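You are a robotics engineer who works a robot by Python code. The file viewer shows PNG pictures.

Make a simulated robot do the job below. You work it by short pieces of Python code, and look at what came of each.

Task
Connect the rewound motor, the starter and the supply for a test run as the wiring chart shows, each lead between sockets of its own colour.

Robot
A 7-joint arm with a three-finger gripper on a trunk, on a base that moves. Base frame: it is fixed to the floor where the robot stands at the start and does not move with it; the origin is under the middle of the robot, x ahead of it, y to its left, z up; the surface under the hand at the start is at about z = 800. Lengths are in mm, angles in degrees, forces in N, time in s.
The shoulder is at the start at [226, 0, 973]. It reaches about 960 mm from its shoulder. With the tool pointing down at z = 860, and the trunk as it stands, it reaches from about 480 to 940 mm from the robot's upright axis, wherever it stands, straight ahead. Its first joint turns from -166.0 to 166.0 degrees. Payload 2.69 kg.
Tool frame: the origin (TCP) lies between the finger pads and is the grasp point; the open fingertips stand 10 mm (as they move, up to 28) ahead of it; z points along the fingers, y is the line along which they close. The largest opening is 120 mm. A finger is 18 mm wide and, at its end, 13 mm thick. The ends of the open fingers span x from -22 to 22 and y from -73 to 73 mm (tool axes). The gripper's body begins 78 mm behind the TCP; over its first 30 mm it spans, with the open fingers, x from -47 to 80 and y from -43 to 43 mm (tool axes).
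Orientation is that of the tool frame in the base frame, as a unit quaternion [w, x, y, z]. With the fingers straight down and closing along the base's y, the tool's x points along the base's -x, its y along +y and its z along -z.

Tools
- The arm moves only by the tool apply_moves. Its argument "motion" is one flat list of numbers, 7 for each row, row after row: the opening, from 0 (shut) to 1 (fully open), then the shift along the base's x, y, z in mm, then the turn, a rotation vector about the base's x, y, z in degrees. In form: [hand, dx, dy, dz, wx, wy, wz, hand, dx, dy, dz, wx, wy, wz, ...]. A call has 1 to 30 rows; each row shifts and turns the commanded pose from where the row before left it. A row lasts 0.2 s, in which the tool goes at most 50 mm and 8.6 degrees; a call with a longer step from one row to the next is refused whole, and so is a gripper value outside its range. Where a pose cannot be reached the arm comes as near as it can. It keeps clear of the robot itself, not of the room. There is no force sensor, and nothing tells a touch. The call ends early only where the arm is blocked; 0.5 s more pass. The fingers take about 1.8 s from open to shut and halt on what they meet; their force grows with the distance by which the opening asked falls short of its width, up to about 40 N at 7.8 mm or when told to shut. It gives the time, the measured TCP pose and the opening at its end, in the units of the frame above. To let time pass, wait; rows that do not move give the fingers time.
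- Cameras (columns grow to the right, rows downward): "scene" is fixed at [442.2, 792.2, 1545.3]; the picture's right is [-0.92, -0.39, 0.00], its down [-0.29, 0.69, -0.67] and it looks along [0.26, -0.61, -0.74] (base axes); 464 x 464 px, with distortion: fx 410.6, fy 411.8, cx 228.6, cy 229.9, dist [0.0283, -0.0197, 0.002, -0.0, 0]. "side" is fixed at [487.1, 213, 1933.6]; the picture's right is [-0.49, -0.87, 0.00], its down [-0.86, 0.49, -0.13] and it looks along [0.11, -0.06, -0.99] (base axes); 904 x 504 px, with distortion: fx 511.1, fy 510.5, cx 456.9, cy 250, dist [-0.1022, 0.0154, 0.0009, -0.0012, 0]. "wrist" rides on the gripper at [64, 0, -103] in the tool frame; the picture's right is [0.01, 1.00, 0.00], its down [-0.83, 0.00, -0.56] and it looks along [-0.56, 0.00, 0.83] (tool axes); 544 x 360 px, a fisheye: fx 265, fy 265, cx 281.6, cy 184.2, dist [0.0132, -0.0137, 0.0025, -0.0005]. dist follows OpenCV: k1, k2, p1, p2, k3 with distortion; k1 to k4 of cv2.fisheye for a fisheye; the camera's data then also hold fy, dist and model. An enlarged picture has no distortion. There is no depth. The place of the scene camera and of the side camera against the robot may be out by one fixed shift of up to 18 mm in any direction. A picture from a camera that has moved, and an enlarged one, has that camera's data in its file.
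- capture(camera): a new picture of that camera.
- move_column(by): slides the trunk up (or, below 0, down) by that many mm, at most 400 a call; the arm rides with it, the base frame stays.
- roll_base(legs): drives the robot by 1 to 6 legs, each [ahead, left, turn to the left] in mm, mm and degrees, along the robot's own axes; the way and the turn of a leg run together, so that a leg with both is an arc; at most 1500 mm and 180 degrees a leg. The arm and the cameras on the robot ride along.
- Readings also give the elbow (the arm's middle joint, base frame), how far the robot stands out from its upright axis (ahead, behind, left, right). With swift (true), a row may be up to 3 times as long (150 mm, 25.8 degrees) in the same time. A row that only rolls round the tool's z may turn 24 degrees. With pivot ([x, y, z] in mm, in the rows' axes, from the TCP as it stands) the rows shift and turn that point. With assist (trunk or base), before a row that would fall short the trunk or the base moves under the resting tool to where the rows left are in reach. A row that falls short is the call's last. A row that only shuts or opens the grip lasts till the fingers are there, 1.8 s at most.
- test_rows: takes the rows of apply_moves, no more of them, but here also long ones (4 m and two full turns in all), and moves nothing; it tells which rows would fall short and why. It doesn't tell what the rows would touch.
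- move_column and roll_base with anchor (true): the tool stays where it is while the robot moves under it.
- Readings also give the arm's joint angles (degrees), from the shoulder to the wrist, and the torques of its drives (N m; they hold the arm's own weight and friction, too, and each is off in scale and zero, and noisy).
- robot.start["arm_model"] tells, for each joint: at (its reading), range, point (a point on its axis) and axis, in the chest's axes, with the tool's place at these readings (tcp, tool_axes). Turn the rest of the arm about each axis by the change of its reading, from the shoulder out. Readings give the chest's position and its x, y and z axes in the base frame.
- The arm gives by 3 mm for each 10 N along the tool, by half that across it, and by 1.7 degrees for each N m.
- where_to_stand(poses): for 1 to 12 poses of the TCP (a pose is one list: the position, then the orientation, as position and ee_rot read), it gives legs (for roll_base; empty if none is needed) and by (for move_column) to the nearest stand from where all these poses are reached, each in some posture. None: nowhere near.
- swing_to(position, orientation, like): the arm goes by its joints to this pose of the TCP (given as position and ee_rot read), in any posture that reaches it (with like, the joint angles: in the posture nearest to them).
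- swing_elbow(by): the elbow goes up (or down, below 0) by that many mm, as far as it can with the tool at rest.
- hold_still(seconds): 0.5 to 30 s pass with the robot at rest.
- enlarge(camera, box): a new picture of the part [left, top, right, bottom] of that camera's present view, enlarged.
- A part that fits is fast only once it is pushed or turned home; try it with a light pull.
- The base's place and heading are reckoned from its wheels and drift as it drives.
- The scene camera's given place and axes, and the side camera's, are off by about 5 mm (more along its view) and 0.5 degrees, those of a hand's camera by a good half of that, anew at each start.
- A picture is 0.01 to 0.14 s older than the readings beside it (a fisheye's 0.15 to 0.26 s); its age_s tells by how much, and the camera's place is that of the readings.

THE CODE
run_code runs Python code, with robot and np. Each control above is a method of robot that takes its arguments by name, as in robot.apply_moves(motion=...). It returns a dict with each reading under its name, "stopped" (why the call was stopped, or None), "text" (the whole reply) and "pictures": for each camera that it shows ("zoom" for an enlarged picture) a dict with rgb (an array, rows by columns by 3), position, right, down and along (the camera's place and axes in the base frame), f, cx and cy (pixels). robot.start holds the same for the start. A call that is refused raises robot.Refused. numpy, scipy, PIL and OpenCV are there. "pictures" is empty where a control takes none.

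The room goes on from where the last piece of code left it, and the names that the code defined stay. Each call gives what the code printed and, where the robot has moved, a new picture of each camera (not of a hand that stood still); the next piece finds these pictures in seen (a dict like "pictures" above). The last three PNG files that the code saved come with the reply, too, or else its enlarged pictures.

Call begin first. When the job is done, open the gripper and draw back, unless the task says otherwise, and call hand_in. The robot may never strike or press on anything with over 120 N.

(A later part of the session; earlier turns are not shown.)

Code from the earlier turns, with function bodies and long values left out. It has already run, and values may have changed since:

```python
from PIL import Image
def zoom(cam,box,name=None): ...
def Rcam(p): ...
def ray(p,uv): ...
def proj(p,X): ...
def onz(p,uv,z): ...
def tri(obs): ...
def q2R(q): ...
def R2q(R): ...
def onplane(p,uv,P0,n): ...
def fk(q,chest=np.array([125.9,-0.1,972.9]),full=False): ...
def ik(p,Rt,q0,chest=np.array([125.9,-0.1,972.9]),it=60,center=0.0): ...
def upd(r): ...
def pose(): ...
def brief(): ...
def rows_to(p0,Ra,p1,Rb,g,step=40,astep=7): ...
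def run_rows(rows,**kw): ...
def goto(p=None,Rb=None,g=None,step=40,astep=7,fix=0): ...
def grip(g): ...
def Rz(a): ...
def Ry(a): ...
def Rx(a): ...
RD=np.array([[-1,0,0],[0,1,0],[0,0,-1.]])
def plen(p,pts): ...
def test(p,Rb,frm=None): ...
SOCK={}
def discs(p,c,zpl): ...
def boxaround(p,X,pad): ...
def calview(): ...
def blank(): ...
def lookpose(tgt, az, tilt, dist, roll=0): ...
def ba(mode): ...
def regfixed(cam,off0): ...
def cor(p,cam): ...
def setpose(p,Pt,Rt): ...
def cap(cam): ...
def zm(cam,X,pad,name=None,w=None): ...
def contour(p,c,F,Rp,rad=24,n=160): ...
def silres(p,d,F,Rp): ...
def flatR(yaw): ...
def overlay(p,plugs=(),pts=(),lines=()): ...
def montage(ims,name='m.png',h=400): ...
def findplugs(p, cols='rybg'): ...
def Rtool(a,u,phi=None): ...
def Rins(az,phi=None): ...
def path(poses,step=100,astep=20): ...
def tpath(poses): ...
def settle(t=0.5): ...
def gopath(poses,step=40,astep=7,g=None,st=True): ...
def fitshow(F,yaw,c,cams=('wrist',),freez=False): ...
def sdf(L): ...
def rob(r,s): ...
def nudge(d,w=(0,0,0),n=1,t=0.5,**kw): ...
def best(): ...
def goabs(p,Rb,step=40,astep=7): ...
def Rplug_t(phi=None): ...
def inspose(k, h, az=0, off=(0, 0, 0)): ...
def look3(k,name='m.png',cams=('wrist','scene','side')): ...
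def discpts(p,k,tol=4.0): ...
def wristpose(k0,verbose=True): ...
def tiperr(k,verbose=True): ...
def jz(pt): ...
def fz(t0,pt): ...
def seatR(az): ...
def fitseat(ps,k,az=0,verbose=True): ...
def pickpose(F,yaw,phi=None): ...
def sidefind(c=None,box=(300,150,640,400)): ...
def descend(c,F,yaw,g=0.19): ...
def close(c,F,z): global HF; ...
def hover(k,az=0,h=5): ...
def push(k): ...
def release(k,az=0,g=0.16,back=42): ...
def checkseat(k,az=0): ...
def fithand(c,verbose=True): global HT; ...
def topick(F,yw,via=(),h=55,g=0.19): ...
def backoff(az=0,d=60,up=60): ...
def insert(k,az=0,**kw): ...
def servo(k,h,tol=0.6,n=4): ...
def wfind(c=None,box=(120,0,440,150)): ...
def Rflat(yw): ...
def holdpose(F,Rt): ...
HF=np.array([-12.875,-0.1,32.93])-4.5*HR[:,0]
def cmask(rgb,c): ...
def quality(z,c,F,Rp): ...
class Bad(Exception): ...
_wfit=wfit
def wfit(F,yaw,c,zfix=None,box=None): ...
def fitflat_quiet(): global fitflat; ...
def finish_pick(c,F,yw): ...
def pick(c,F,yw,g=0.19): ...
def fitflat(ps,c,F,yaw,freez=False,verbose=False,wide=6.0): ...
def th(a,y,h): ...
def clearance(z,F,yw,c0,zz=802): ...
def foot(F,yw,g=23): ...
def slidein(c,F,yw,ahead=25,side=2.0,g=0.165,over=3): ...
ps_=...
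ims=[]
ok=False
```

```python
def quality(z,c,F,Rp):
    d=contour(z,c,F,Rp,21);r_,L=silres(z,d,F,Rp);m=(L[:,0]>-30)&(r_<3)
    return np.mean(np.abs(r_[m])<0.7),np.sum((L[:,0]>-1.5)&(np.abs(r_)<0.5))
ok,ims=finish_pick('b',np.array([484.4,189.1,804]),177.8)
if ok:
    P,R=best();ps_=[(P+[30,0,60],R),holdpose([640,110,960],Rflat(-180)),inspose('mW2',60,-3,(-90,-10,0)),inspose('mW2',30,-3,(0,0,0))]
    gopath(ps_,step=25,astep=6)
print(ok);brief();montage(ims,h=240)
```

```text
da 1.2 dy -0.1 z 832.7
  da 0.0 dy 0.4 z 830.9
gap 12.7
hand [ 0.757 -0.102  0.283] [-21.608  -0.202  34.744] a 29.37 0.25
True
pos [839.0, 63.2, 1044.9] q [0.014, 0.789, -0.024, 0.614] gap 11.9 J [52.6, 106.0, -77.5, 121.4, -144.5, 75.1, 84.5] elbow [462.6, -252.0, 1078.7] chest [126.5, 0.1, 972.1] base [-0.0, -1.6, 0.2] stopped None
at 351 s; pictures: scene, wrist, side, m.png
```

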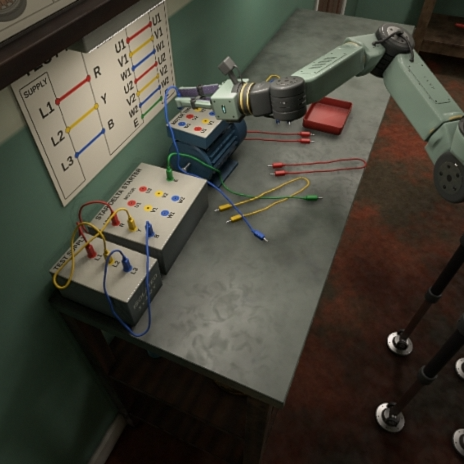

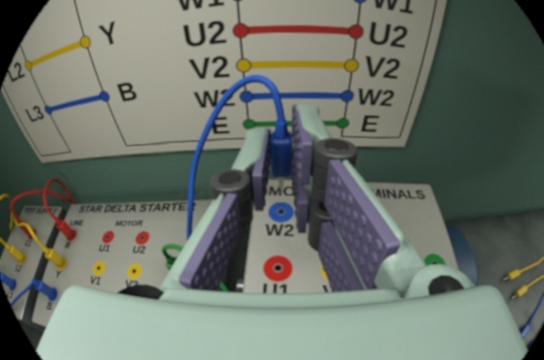

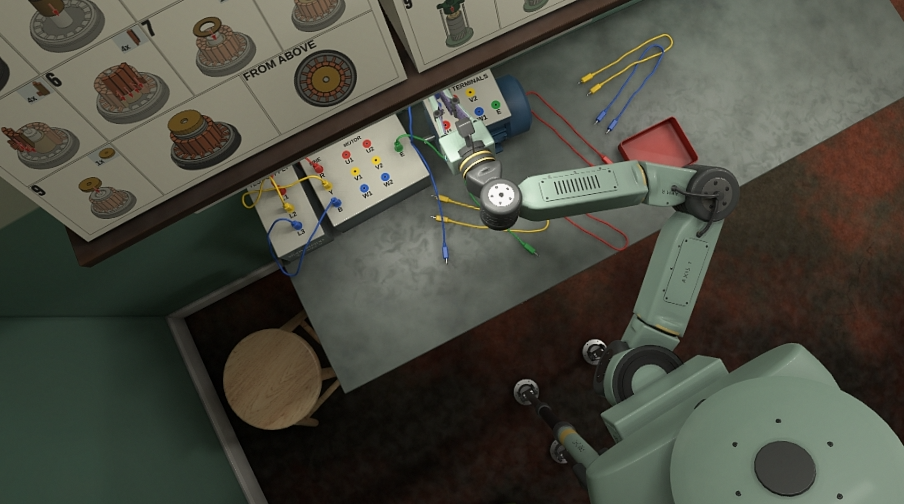

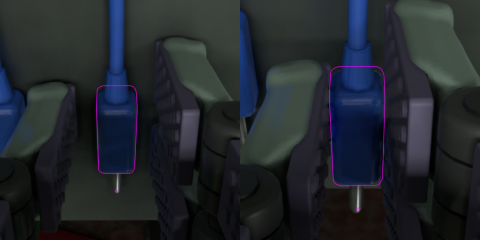

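```python
ok,ims=insert('mW2',-3);print(ok);brief()
montage(ims,h=280)
```

```text
tip [0.128 0.191 5.292] 5
 at -8: [ 0.563 -0.291 -6.783] 1.3
 at -26: [  0.759  -0.317 -14.23 ] 16.3 6
 eased: [  0.566  -0.31  -14.251] 1.6 gap 11.9
seat mW2 [ 0.104  0.218 -0.171 -0.689 -0.124 -0.13 ] 0.13
True
pos [795.9, 66.3, 1018.6] q [0.016, 0.787, -0.021, 0.616] gap 19.1 J [55.0, 104.3, -78.6, 130.5, -147.8, 79.8, 88.4] elbow [452.0, -266.4, 1066.0] chest [127.5, 0.6, 973.5] base [-0.0, -1.6, 0.2] stopped None
at 363 s; pictures: scene, wrist, side, m.png
```

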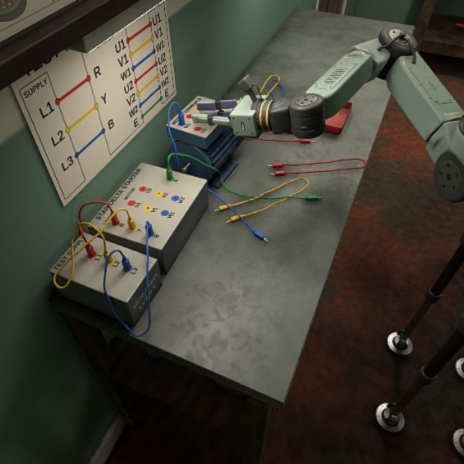

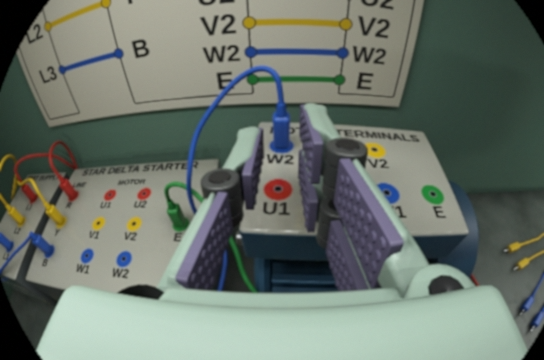

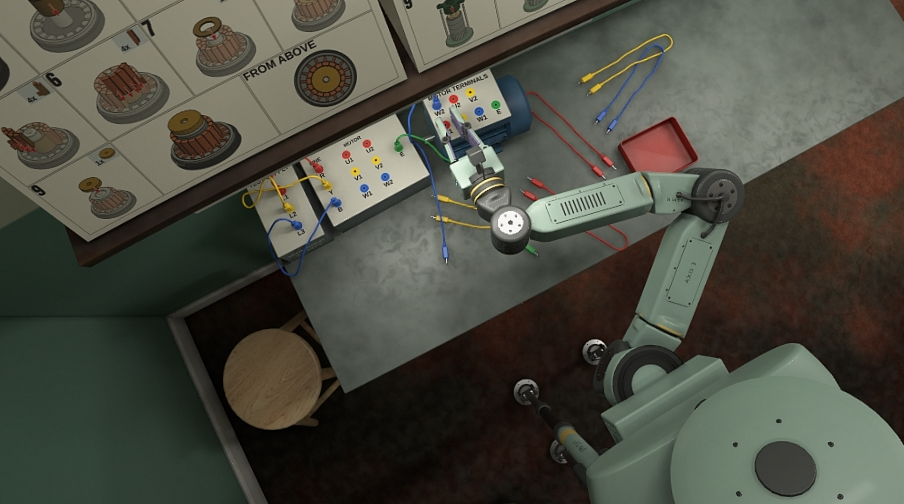

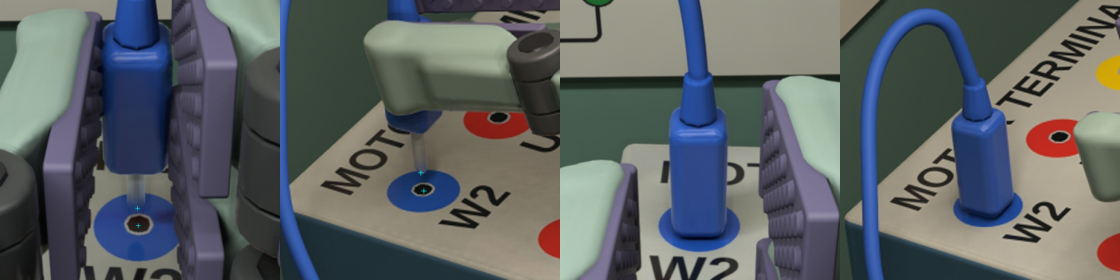

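```python
sc=cap('scene');print([onz(sc,(84,53),zz).round() for zz in(1280,1300,1320,1340)])
def airpose(F,az=0):
    Rt=Rins(az);return np.array(F,float)-Rt@HF,Rt
P,R=backoff(d=50,up=20)
topick([654.7,-38,804],31,[(P,R),([620,30,1010],Rflat(-170)),([620,-30,990],Rflat(-70))],h=60);brief()
o,z=wfind('r',(170,20,390,170))
ps_=[holdpose([630,-70,960],Rflat(31)),holdpose([610,-80,1000],Rflat(-70)),holdpose([600,-80,1020],Rflat(-170)),airpose([700,-70,1180],0),airpose([680,250,1180],0),airpose([640,290,1080],0),inspose('sU2',70,0,(-90,30,0)),inspose('sU2',0)]
print(tpath(ps_))
montage([z['rgb']],h=300)
```

```text
[array([ 830.,  364., 1280.]), array([ 800.,  398., 1300.]), array([ 769.,  432., 1320.]), array([ 739.,  466., 1340.])]
pos [631.5, -52.2, 889.3] q [0.119, -0.266, 0.956, 0.03] gap 23.1 J [73.8, 91.0, -66.5, 125.5, -80.7, 95.4, -157.9] elbow [356.3, -335.9, 998.0] chest [126.2, -0.3, 977.7] base [-0.0, -1.6, 0.2] stopped None
r [668. -70.] 28
r [651. -40.] 30
every row is in reach
at 374 s; pictures: scene, wrist, side, m.png
```

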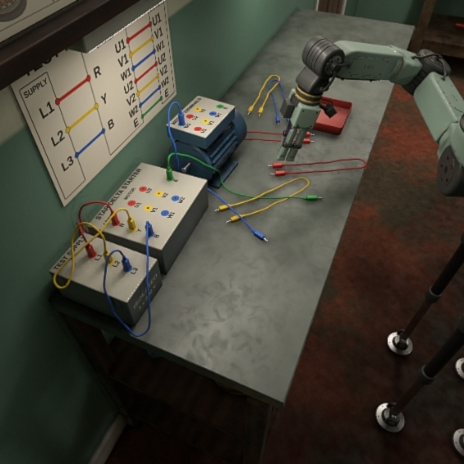

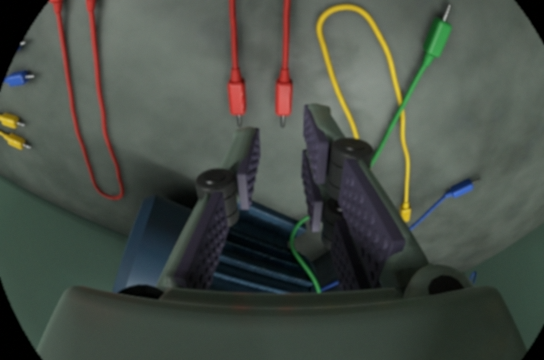

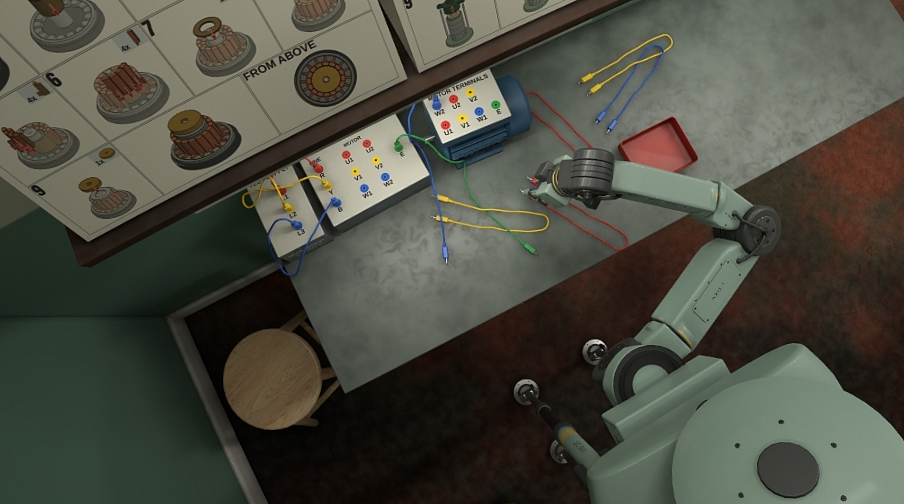

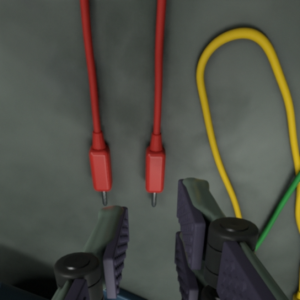

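```python
Rl=Rz(25)@Ry(-62)@RD
gopath([(np.array([630,-20,1000.]),Rflat(10)),(np.array([670,200,1080.]),Rl)]);brief()
wl=cap('wrist');sc=cap('scene')
Image.fromarray(wl['rgb']).resize((1088,720),Image.LANCZOS).save('m.png')
```

```text
pos [668.9, 201.8, 1082.9] q [0.502, -0.185, 0.837, 0.114] gap 23.1 J [51.6, 110.4, -56.4, 132.7, -109.0, 72.3, -109.7] elbow [453.9, -240.8, 1117.7] chest [126.2, -0.3, 977.7] base [-0.0, -1.6, 0.2] stopped None
at 377 s; pictures: scene, wrist, side, m.png
```

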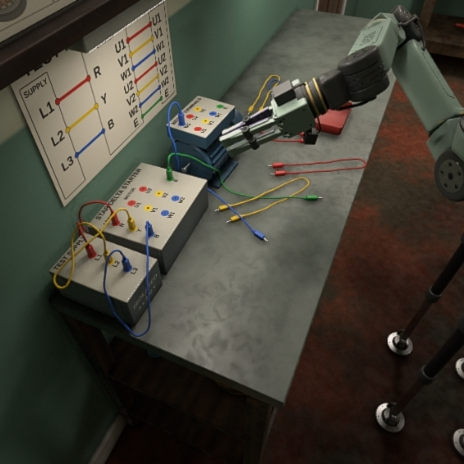

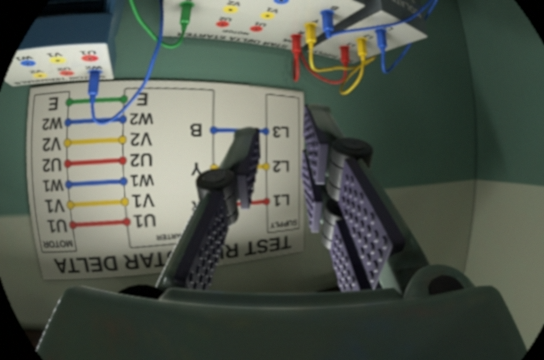

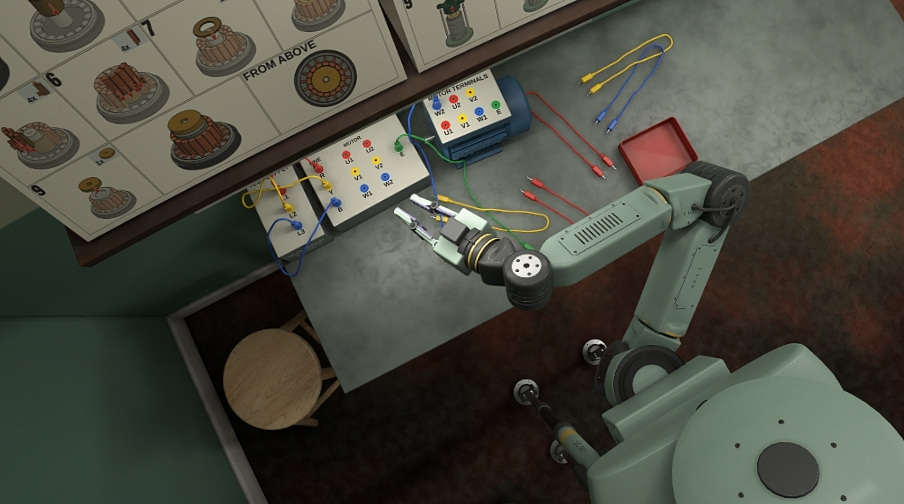

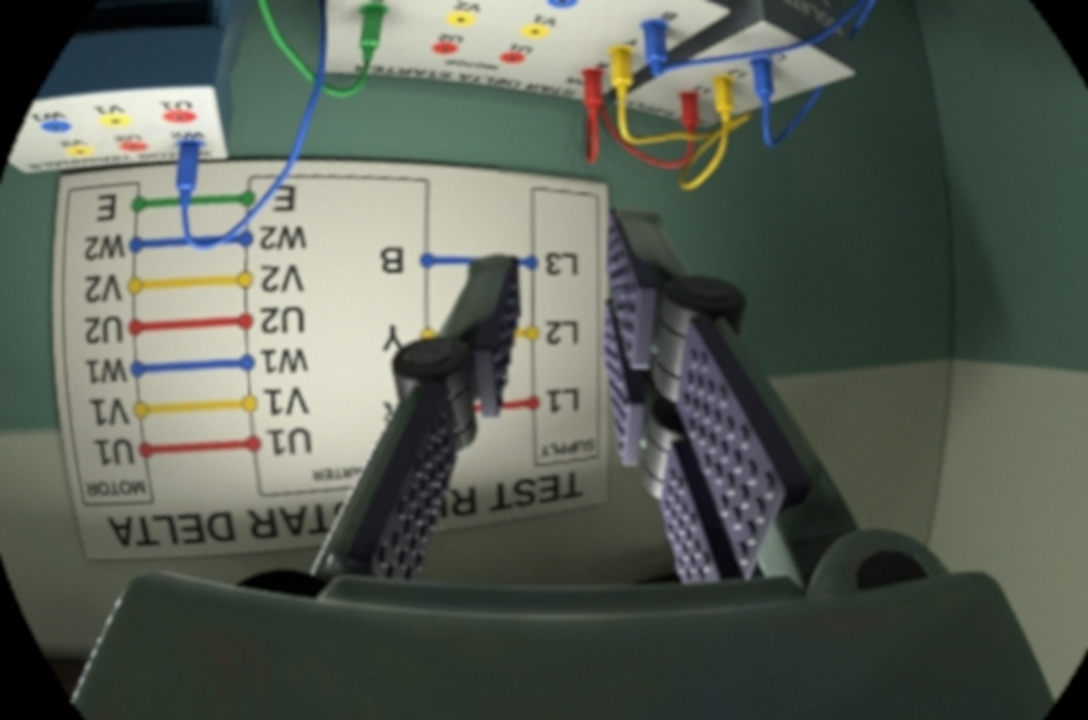

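```python
Rl=Rz(25)@Ry(-90)@RD
gopath([(np.array([750,290,1120.]),Rl)]);brief()
wl=cap('wrist')
Image.fromarray(wl['rgb']).resize((1088,720),Image.LANCZOS).save('m.png')
```

```text
pos [750.0, 290.2, 1120.7] q [0.688, -0.153, 0.692, 0.154] gap 23.1 J [34.5, 104.6, -72.8, 125.6, -156.0, 69.4, -95.3] elbow [530.7, -167.4, 1077.0] chest [125.3, -0.4, 976.5] base [-0.0, -1.6, 0.2] stopped None
at 379 s; pictures: scene, wrist, side, m.png
```

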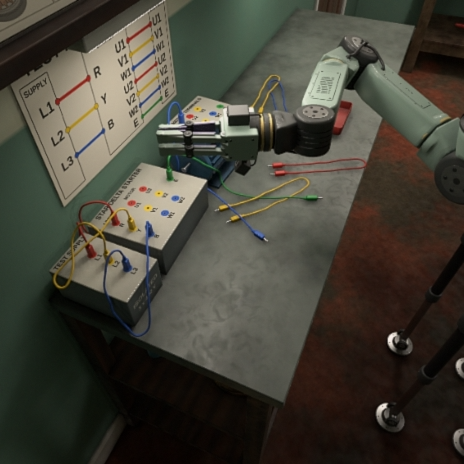

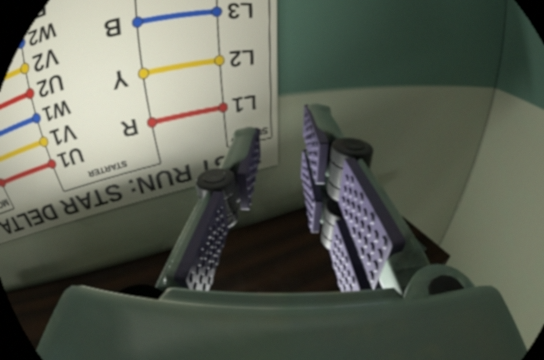

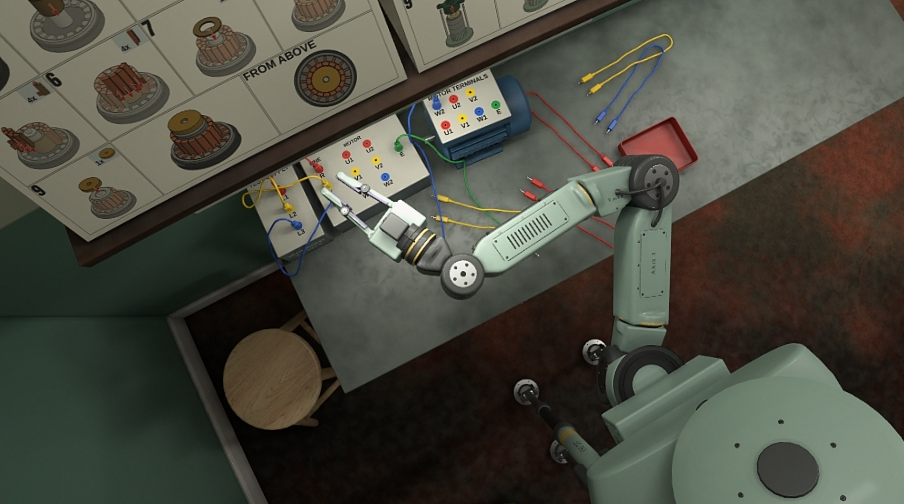

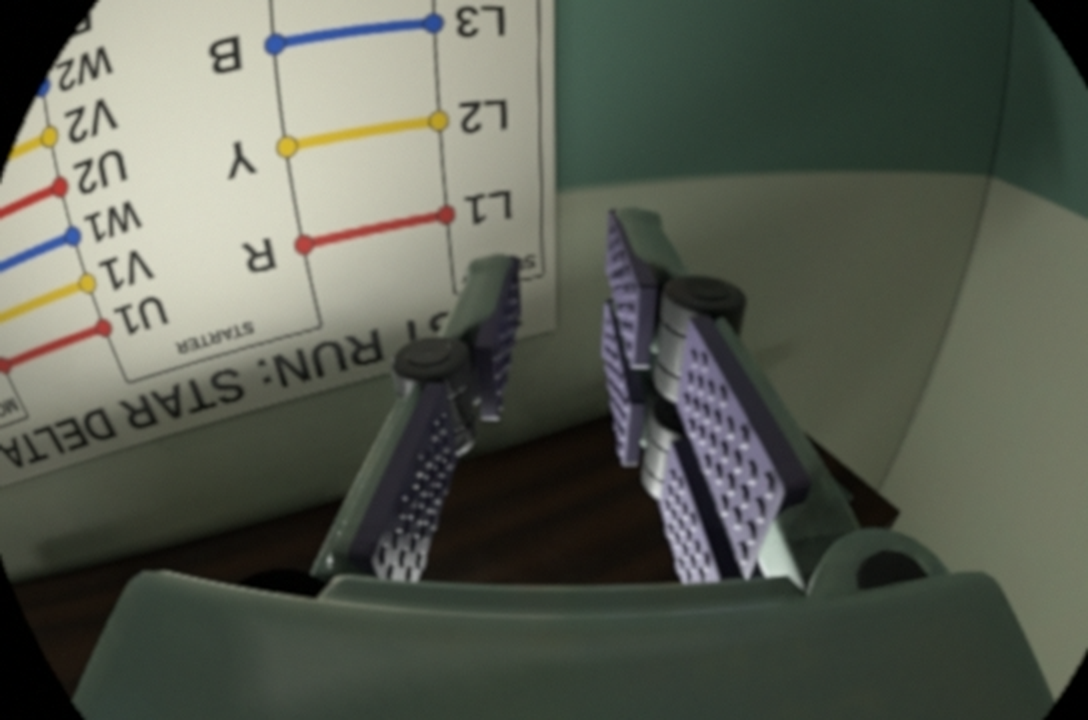

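```python
print(onplane(wl,[(270,218),(150,256),(20,288)],np.array([955,0,0.]),np.array([1,0,0.])))
topick([651,-40,804],30,[(np.array([670,200,1080.]),Rz(25)@Ry(-62)@RD),(np.array([630,-20,1000.]),Rflat(10))],h=55)
ok,ims=pick('r',[651,-40,804],30);print(ok);brief();montage(ims,h=240)
```

```text
[[ 955.     364.398 1335.186]
 [ 955.     167.585 1343.646]
 [ 955.     -98.455 1347.79 ]]
plug [653.428 -38.942 804.   ] 29.5
  da -0.0 dy 0.2 z 832.7
gap 12.3
hand [ 0.992 -0.088  0.195] [-21.738  -0.188  34.995] a 29.56 0.16
True
pos [627.3, -54.3, 854.2] q [0.117, -0.252, 0.96, 0.034] gap 12.3 J [75.7, 88.4, -71.2, 128.4, -84.8, 92.7, -156.3] elbow [346.0, -343.5, 979.7] chest [127.2, 0.4, 979.0] base [-0.0, -1.6, 0.2] stopped None
at 390 s; pictures: scene, wrist, side, m.png
```

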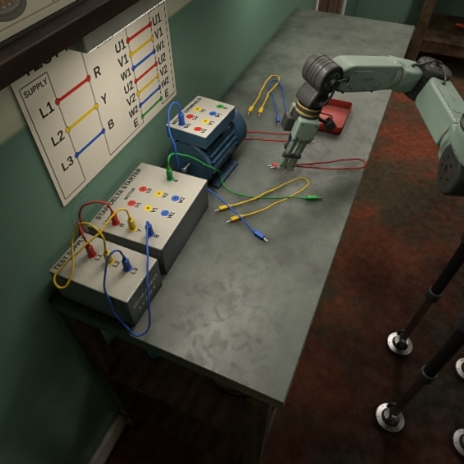

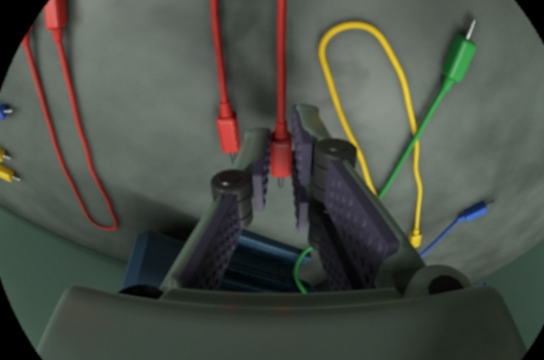

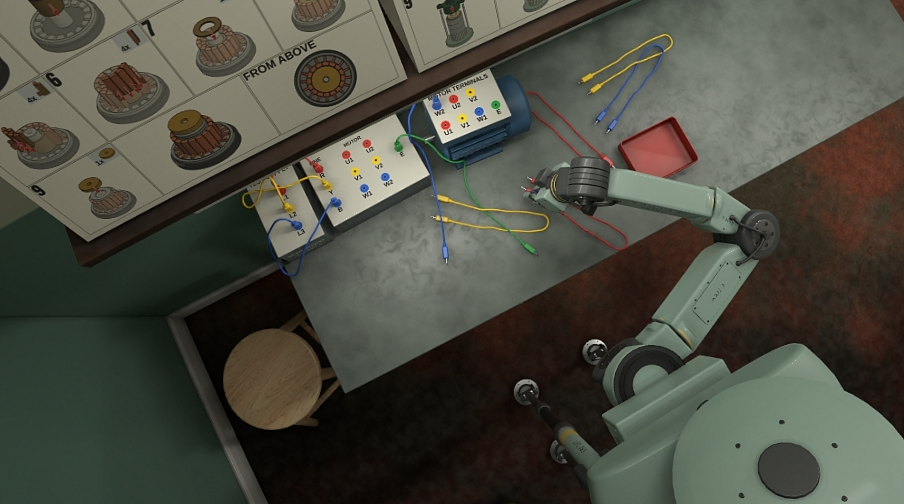

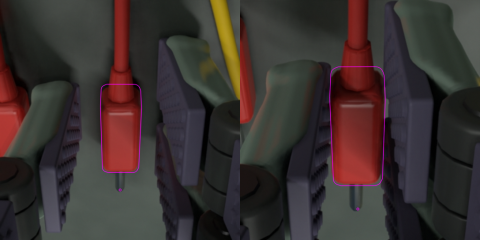

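```python
ps_=[holdpose([630,-70,960],Rflat(30)),holdpose([610,-80,1000],Rflat(-70)),holdpose([600,-80,1020],Rflat(-170)),airpose([660,-90,1185],0)]
gopath(ps_,step=20,astep=7);settle(2);brief()
```

```text
pos [632.0, -90.3, 1216.6] q [-0.001, 0.788, 0.001, 0.616] gap 11.9 J [88.4, 100.1, -32.5, 132.2, -102.0, 75.7, 53.7] elbow [256.5, -347.3, 1069.9] chest [126.3, 0.5, 976.8] base [-0.0, -1.6, 0.2] stopped None
at 404 s; pictures: scene, wrist, side
```

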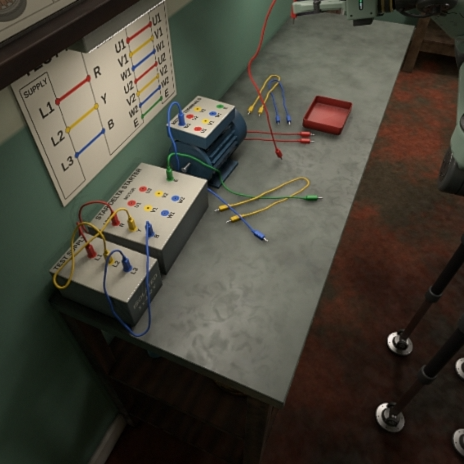

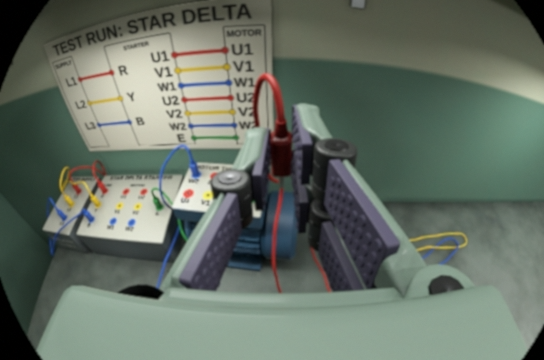

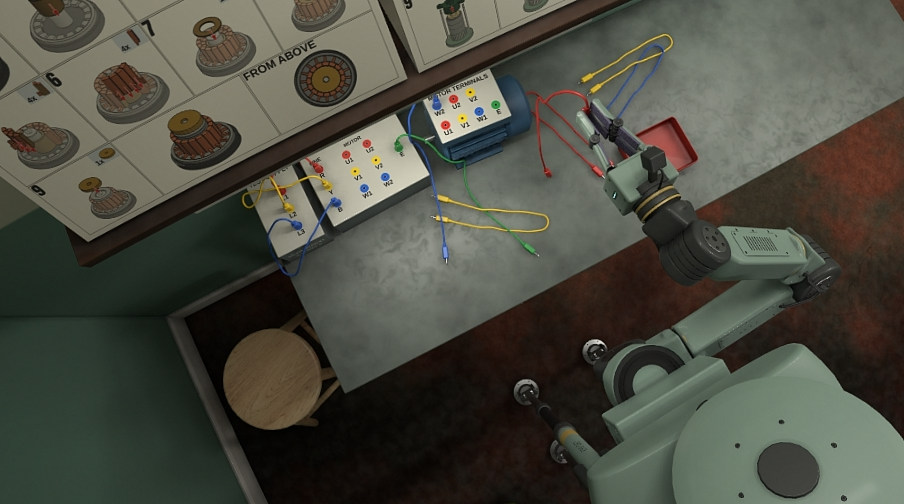

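```python
print(tri([(cap('scene'),(279,154)),(cap('side'),(547,173))]))
ps_=[airpose([650,-85,1225],0),airpose([620,100,1225],0),airpose([560,290,1225],0)]
gopath(ps_,step=14,astep=7);settle(2);brief()
```

```text
(array([ 664.335, -101.18 ,  822.145]), array([1.185, 1.185]))
NOT RUN: would fall short: row 4, 5 (row 4: joint 2, 6 at its end (1 is at the shoulder); short by 30.0 mm and 0.0 degrees; another posture of the arm reaches the last pose; with assist the robot looks for a place from which the rows are in reach)
pos [632.0, -90.3, 1216.6] q [-0.001, 0.788, 0.001, 0.616] gap 11.9 J [88.4, 100.1, -32.5, 132.2, -102.0, 75.7, 53.7] elbow [256.5, -347.3, 1069.9] chest [126.3, 0.5, 976.8] base [-0.0, -1.6, 0.2] stopped None
at 406 s; pictures: scene, wrist, side
```

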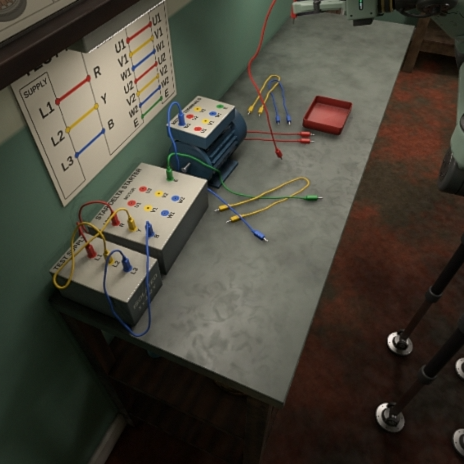

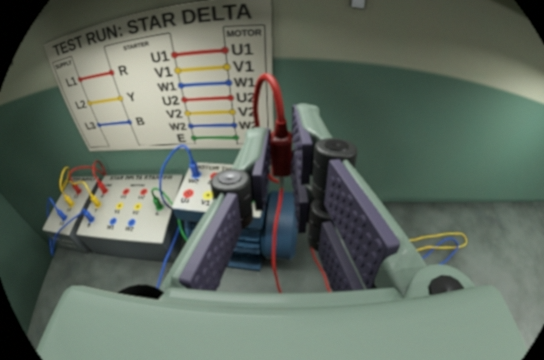

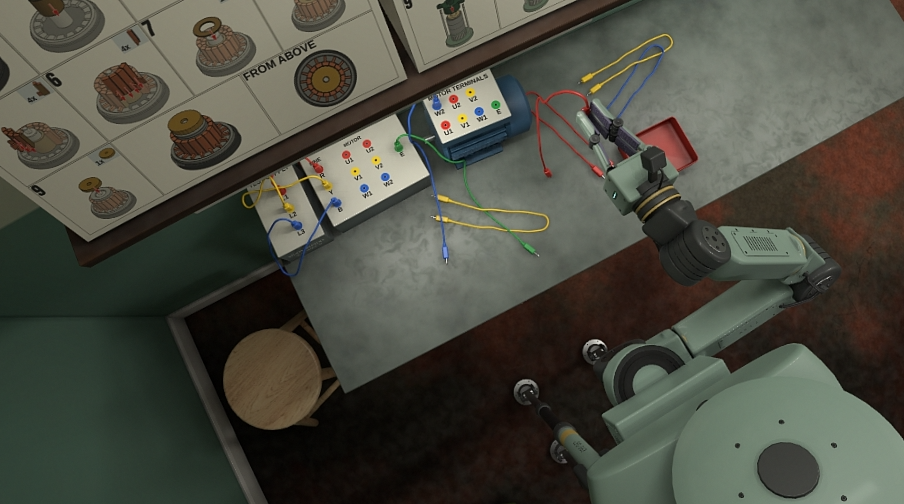

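```python
for az,xx in[(25,590),(40,590),(30,630)]:
    ps_=[airpose([660,-85,1225],0),airpose([650,100,1225],az*0.6),airpose([xx,310,1225],az)]
    t=tpath(ps_+[airpose([xx+50,310,1130],az),airpose([750,290,1030],10),inspose('sU2',60,0,(-40,20,0)),inspose('sU2',0)]);print(az,xx,t)
    if 'every' in t:break
if 'every' in t:
    gopath(ps_,step=14,astep=7);settle(2);brief()
```

```text
25 590 every row is in reach
pos [564.0, 300.0, 1254.1] q [-0.132, 0.77, 0.17, 0.6] gap 11.9 J [24.7, 120.9, -41.6, 121.7, -113.8, 97.9, 75.4] elbow [505.1, -102.7, 1185.6] chest [125.4, 0.3, 978.2] base [-0.0, -1.6, 0.2] stopped None
at 416 s; pictures: scene, wrist, side
```

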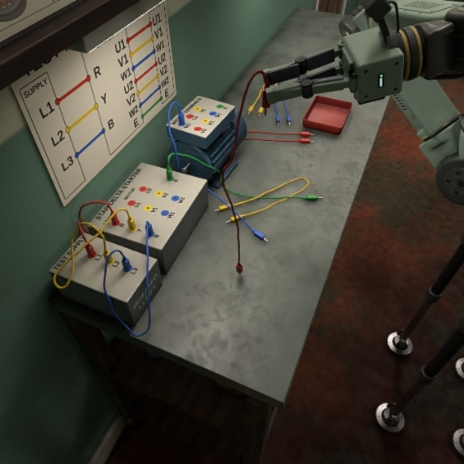

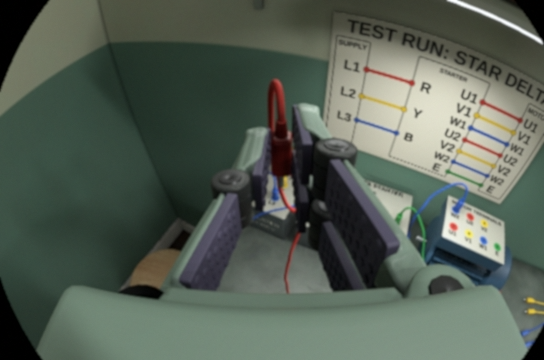

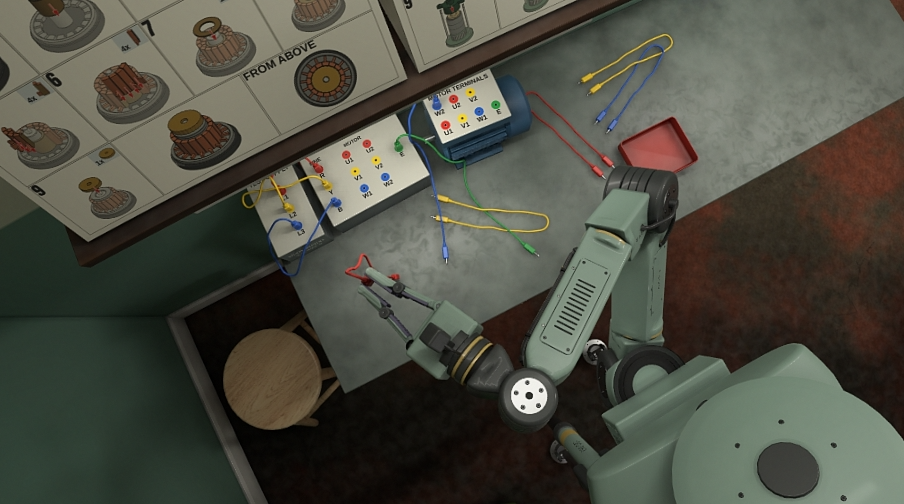

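```python
gopath([airpose([615,305,1170],25),airpose([660,295,1100],20),airpose([750,270,1020],10),inspose('sU2',60,0,(-40,10,0)),inspose('sU2',30)],step=16);brief()
```

```text
pos [868.2, 219.5, 962.4] q [-0.003, 0.789, -0.001, 0.615] gap 11.9 J [27.6, 99.2, -90.1, 110.1, -157.7, 81.5, 91.6] elbow [556.9, -133.9, 1034.9] chest [125.4, 0.3, 978.2] base [-0.0, -1.6, 0.2] stopped None
at 423 s; pictures: scene, wrist, side
```

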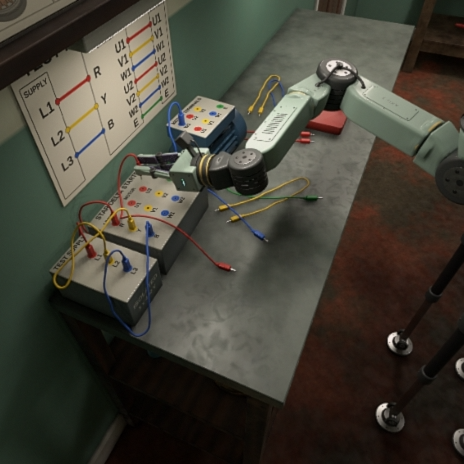

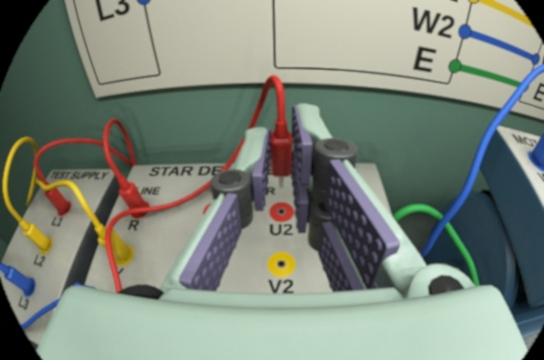

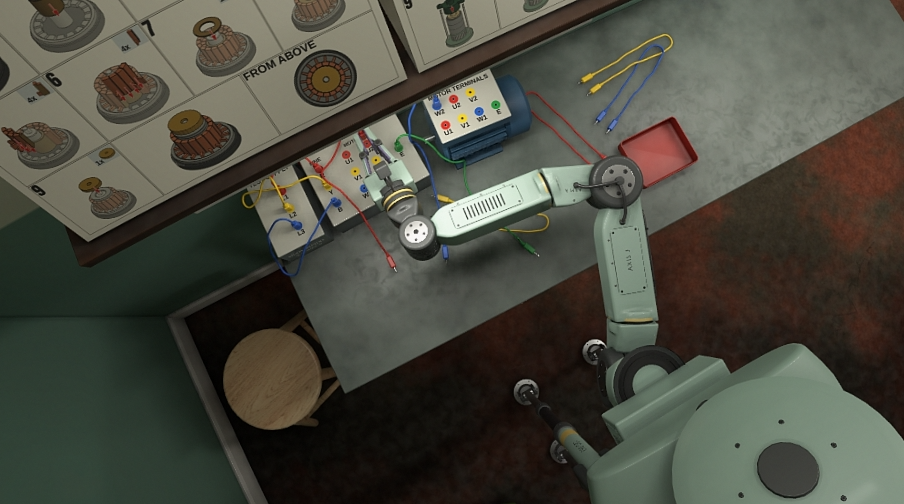

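```python
ok,ims=insert('sU2');print(ok);brief()
if ok:
    o,z=sidefind('r',(350,210,450,310))
    F,yw=o[0][1:];P,R=backoff(d=50,up=50)
    if topick(F,yw,[(P,R)]):
        ok,i2=pick('r',F,yw);ims=ims[2:]+i2;print(ok)
montage(ims,h=260)
```

```text
tip [0.117 0.173 4.315] 3
 at -8: [ 0.264 -0.126 -4.986] 3.8
 at -26: [  0.488  -0.126 -14.479] 13.2 3
 eased: [  0.269  -0.199 -14.406] 2.5 gap 11.9
seat sU2 [-0.047 -0.027  0.026  0.751  0.085 -0.16 ] 0.08
True
pos [828.1, 218.9, 932.6] q [0.0, 0.786, 0.001, 0.618] gap 19.6 J [28.0, 100.9, -95.3, 117.6, -159.5, 86.2, 98.9] elbow [556.2, -134.6, 1042.0] chest [126.6, 0.7, 978.2] base [-0.0, -1.6, 0.2] stopped None
r [648. 299.] 179
Traceback (most recent call last):
  File "code68", line 7, in <module>
    ok,i2=pick('r',F,yw);ims=ims[2:]+i2;print(ok)
          ~~~~^^^^^^^^^^
  File "code49", line 17, in pick
    F,yw,z=wfit(F,yw,c);p,Rb=pickpose(F,yw);goabs(p+[0,0,-1.5],Rb,step=3)
           ~~~~^^^^^^^^
  File "code48", line 16, in wfit
    montage([overlay(z,[(F,Rz(yaw))]),cmask(z['rgb'],c)[...,None].repeat(3,2).astype(np.uint8)*255],h=300);raise Bad(('poor fit',q,F,yaw))
                                                                                                           ^^^^^^^^^^^^^^^^^^^^^^^^^^^^^^^
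Bad: ('poor fit', (np.float64(0.6982248520710059), np.int64(23)), array([648.438, 300.668, 804.   ]), np.float64(179.33959500786244))
at 442 s; pictures: scene, wrist, side, m.png
```

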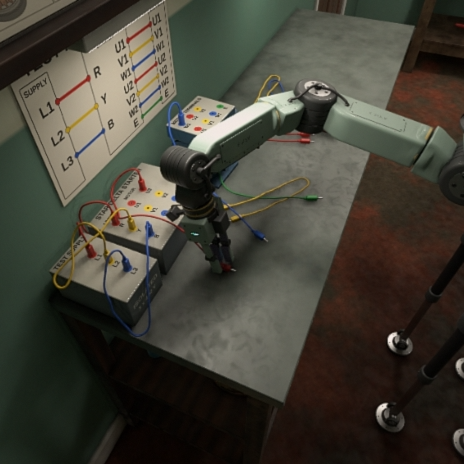

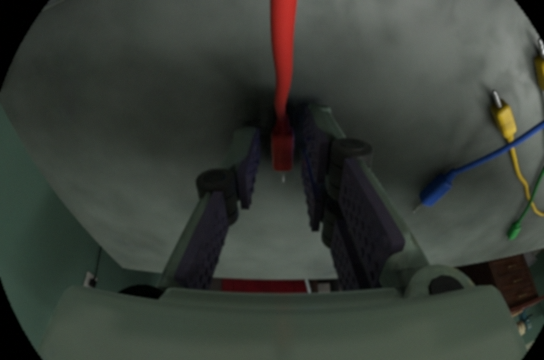

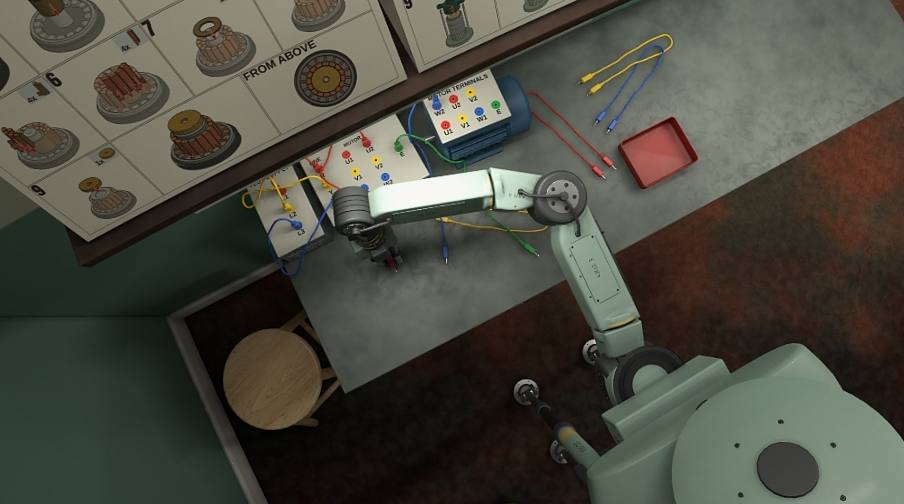

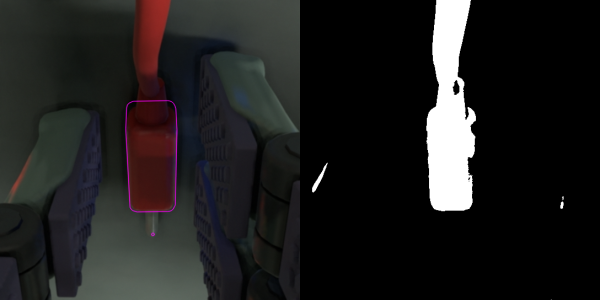

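```python
def wfit(F,yaw,c,zfix=None,box=None):
    F,yaw,z=_wfit(F,yaw,c,zfix,box);q=quality(z,c,F,Rz(yaw))
    if q[0]<0.55 or q[1]<6:
        montage([overlay(z,[(F,Rz(yaw))]),cmask(z['rgb'],c)[...,None].repeat(3,2).astype(np.uint8)*255],h=300);raise Bad(('poor fit',q,F,yaw))
    return F,yaw,z
F,yw,z=wfit(np.array([648.4,300.7,804]),179.3,'r');p,Rb=pickpose(F,yw);goabs(p+[0,0,-1.5],Rb,step=3)
ok,i2=finish_pick('r',F,yw);print(ok)
if ok:
    P,R=best();gopath([(P+[10,-10,70],R),airpose([760,230,1060],0),airpose([860,200,1140],0),airpose([920,150,1140],0)],step=20,astep=6)
brief();montage(i2,h=240)
```

```text
da 1.3 dy 0.2 z 832.2
  da 0.2 dy 0.5 z 832.3
gap 12.4
hand [ 0.911 -0.129  0.168] [-21.836  -0.229  35.045] a 29.67 0.23
True
pos [889.0, 148.3, 1169.2] q [-0.001, 0.788, 0.002, 0.616] gap 12.0 J [34.0, 107.5, -67.1, 98.8, -138.6, 77.9, 66.9] elbow [524.8, -165.0, 1101.1] chest [126.7, 0.0, 977.5] base [-0.0, -1.6, 0.2] stopped None
at 456 s; pictures: scene, wrist, side, m.png
```

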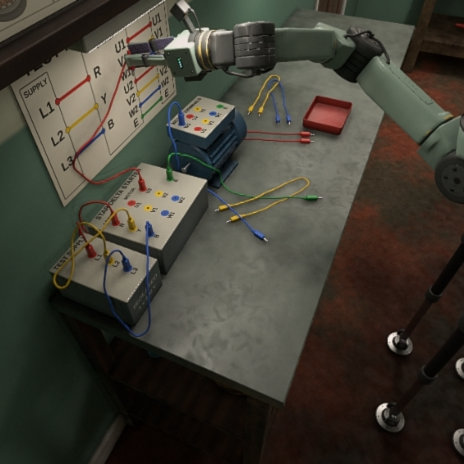

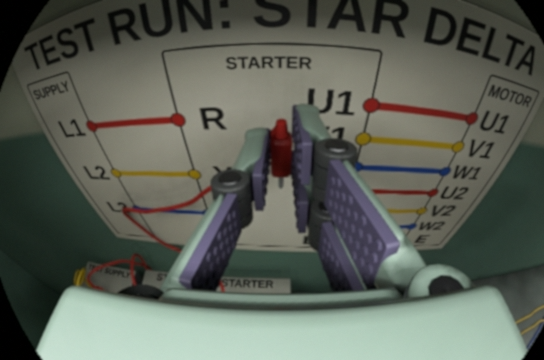

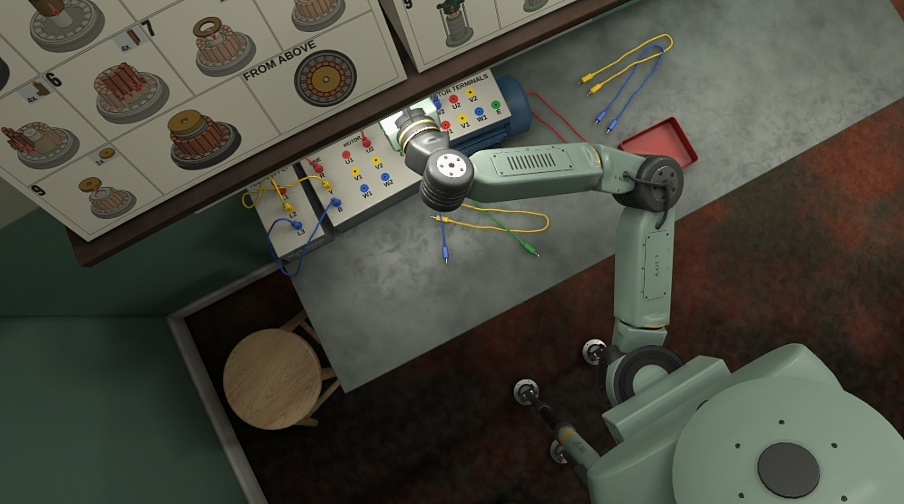

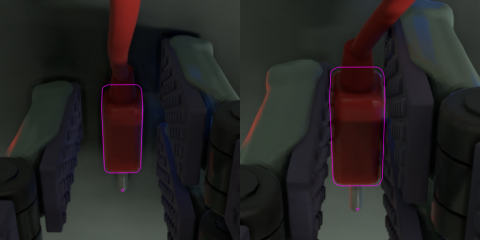

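```python
gopath([airpose([922,-30,1125],0),airpose([915,10,1070],-3),inspose('mU2',30,-3)],step=15,astep=6);brief()
montage([zm('scene',[SOCK['sU1']+[0,60,0],SOCK['mE']+[0,0,110],SOCK['sW1']],15)['rgb']],h=464)
```

```text
pos [834.0, 29.5, 1046.6] q [0.02, 0.788, -0.022, 0.615] gap 12.0 J [54.9, 92.9, -70.7, 123.7, -148.8, 78.7, 71.8] elbow [459.6, -274.7, 1003.4] chest [127.1, -0.9, 975.9] base [-0.0, -1.6, 0.2] stopped None
at 461 s; pictures: scene, wrist, side, m.png
```

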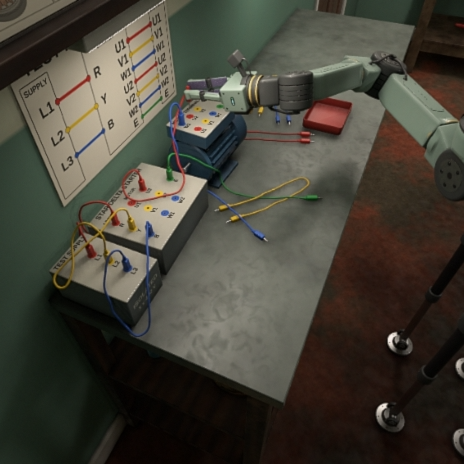

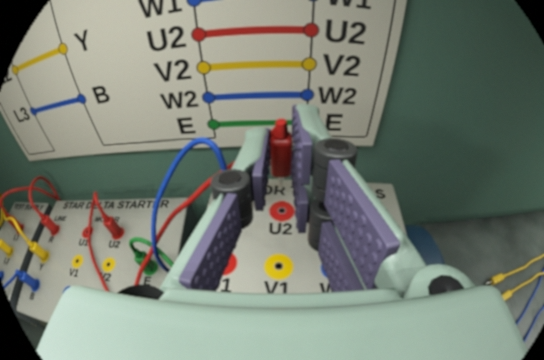

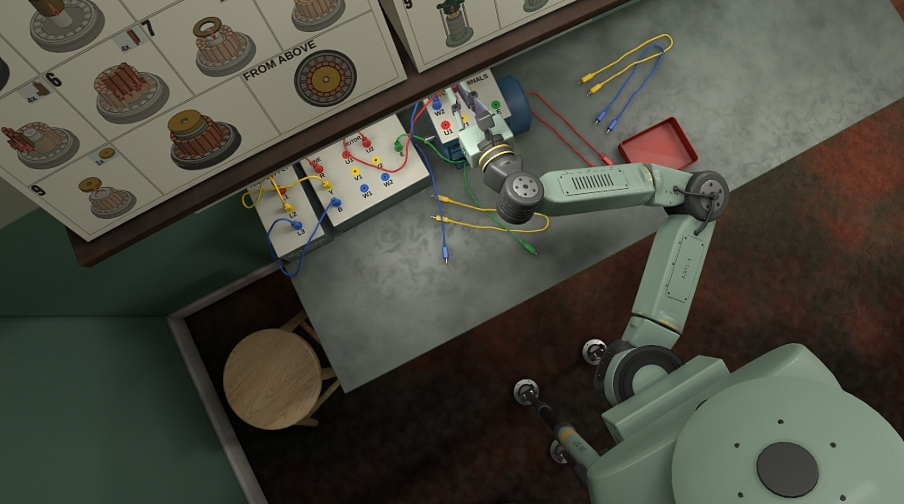

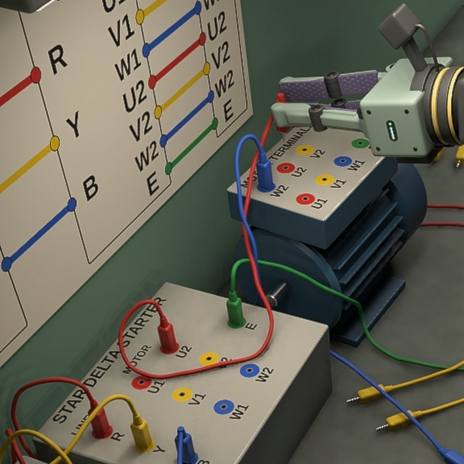

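```python
def over(name='m.png'):
    a=zm('scene',[SOCK['sU1']+[30,70,0],SOCK['mE']+[0,0,110],SOCK['sW1']],15)['rgb'];b=zm('side',[SOCK['R']+[40,0,0],SOCK['mE']+[0,-30,40],SOCK['sW1']+[-60,0,0],SOCK['mV2']+[40,0,0]],12)['rgb']
    montage([a,b],name,h=440)
gopath([airpose([890,0,1080],0),airpose([925,-110,1110],0)],step=12,astep=6);brief();over()
```

```text
pos [896.4, -111.7, 1138.8] q [-0.003, 0.786, -0.001, 0.618] gap 12.0 J [63.5, 95.2, -61.1, 102.5, -128.8, 58.1, 46.2] elbow [409.7, -305.5, 1023.0] chest [126.1, -0.3, 975.1] base [-0.0, -1.6, 0.2] stopped None
at 466 s; pictures: scene, wrist, side, m.png
```

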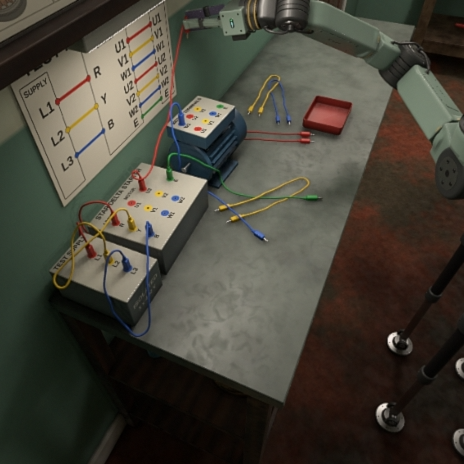

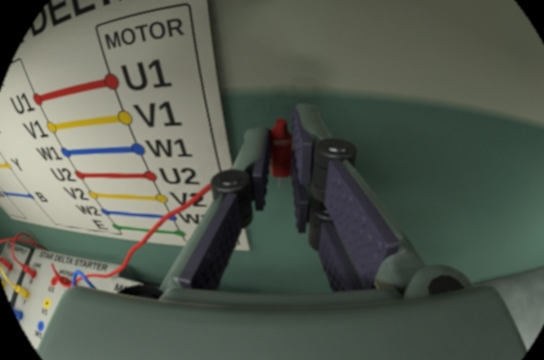

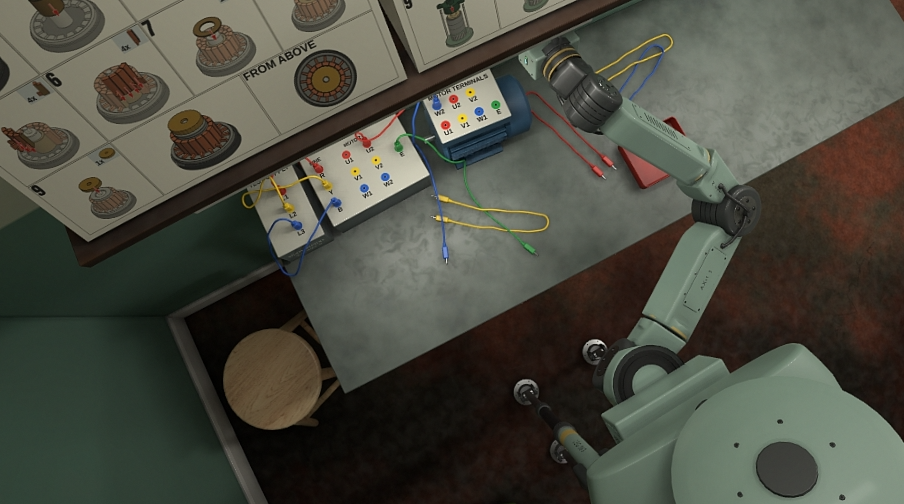

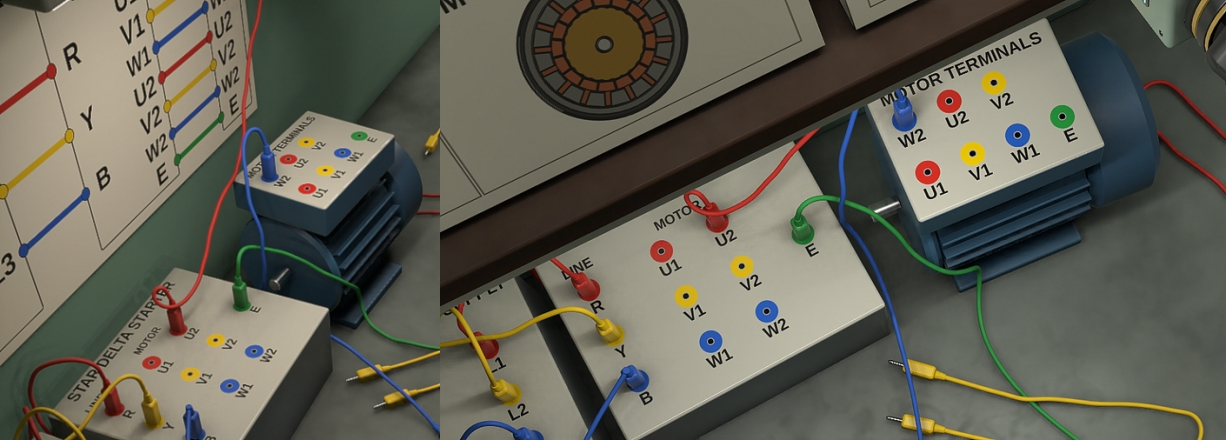

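```python
gopath([airpose([915,-135,1125],30)],step=6,astep=6);settle(1);brief()
a=zm('scene',[SOCK['sU2']+[20,30,0],SOCK['sU2']+[0,-70,110]],10)['rgb'];b=zm('side',[SOCK['sU2']+[30,40,0],SOCK['sU2']+[-20,-70,60]],8)['rgb'];montage([a,b],h=360)
```

```text
pos [889.8, -148.8, 1155.6] q [-0.16, 0.762, 0.204, 0.594] gap 12.0 J [63.3, 88.6, -50.3, 83.1, -81.4, 54.6, -12.7] elbow [412.9, -310.0, 988.9] chest [126.1, -0.3, 975.1] base [-0.0, -1.6, 0.2] stopped None
at 469 s; pictures: scene, wrist, side, m.png
```

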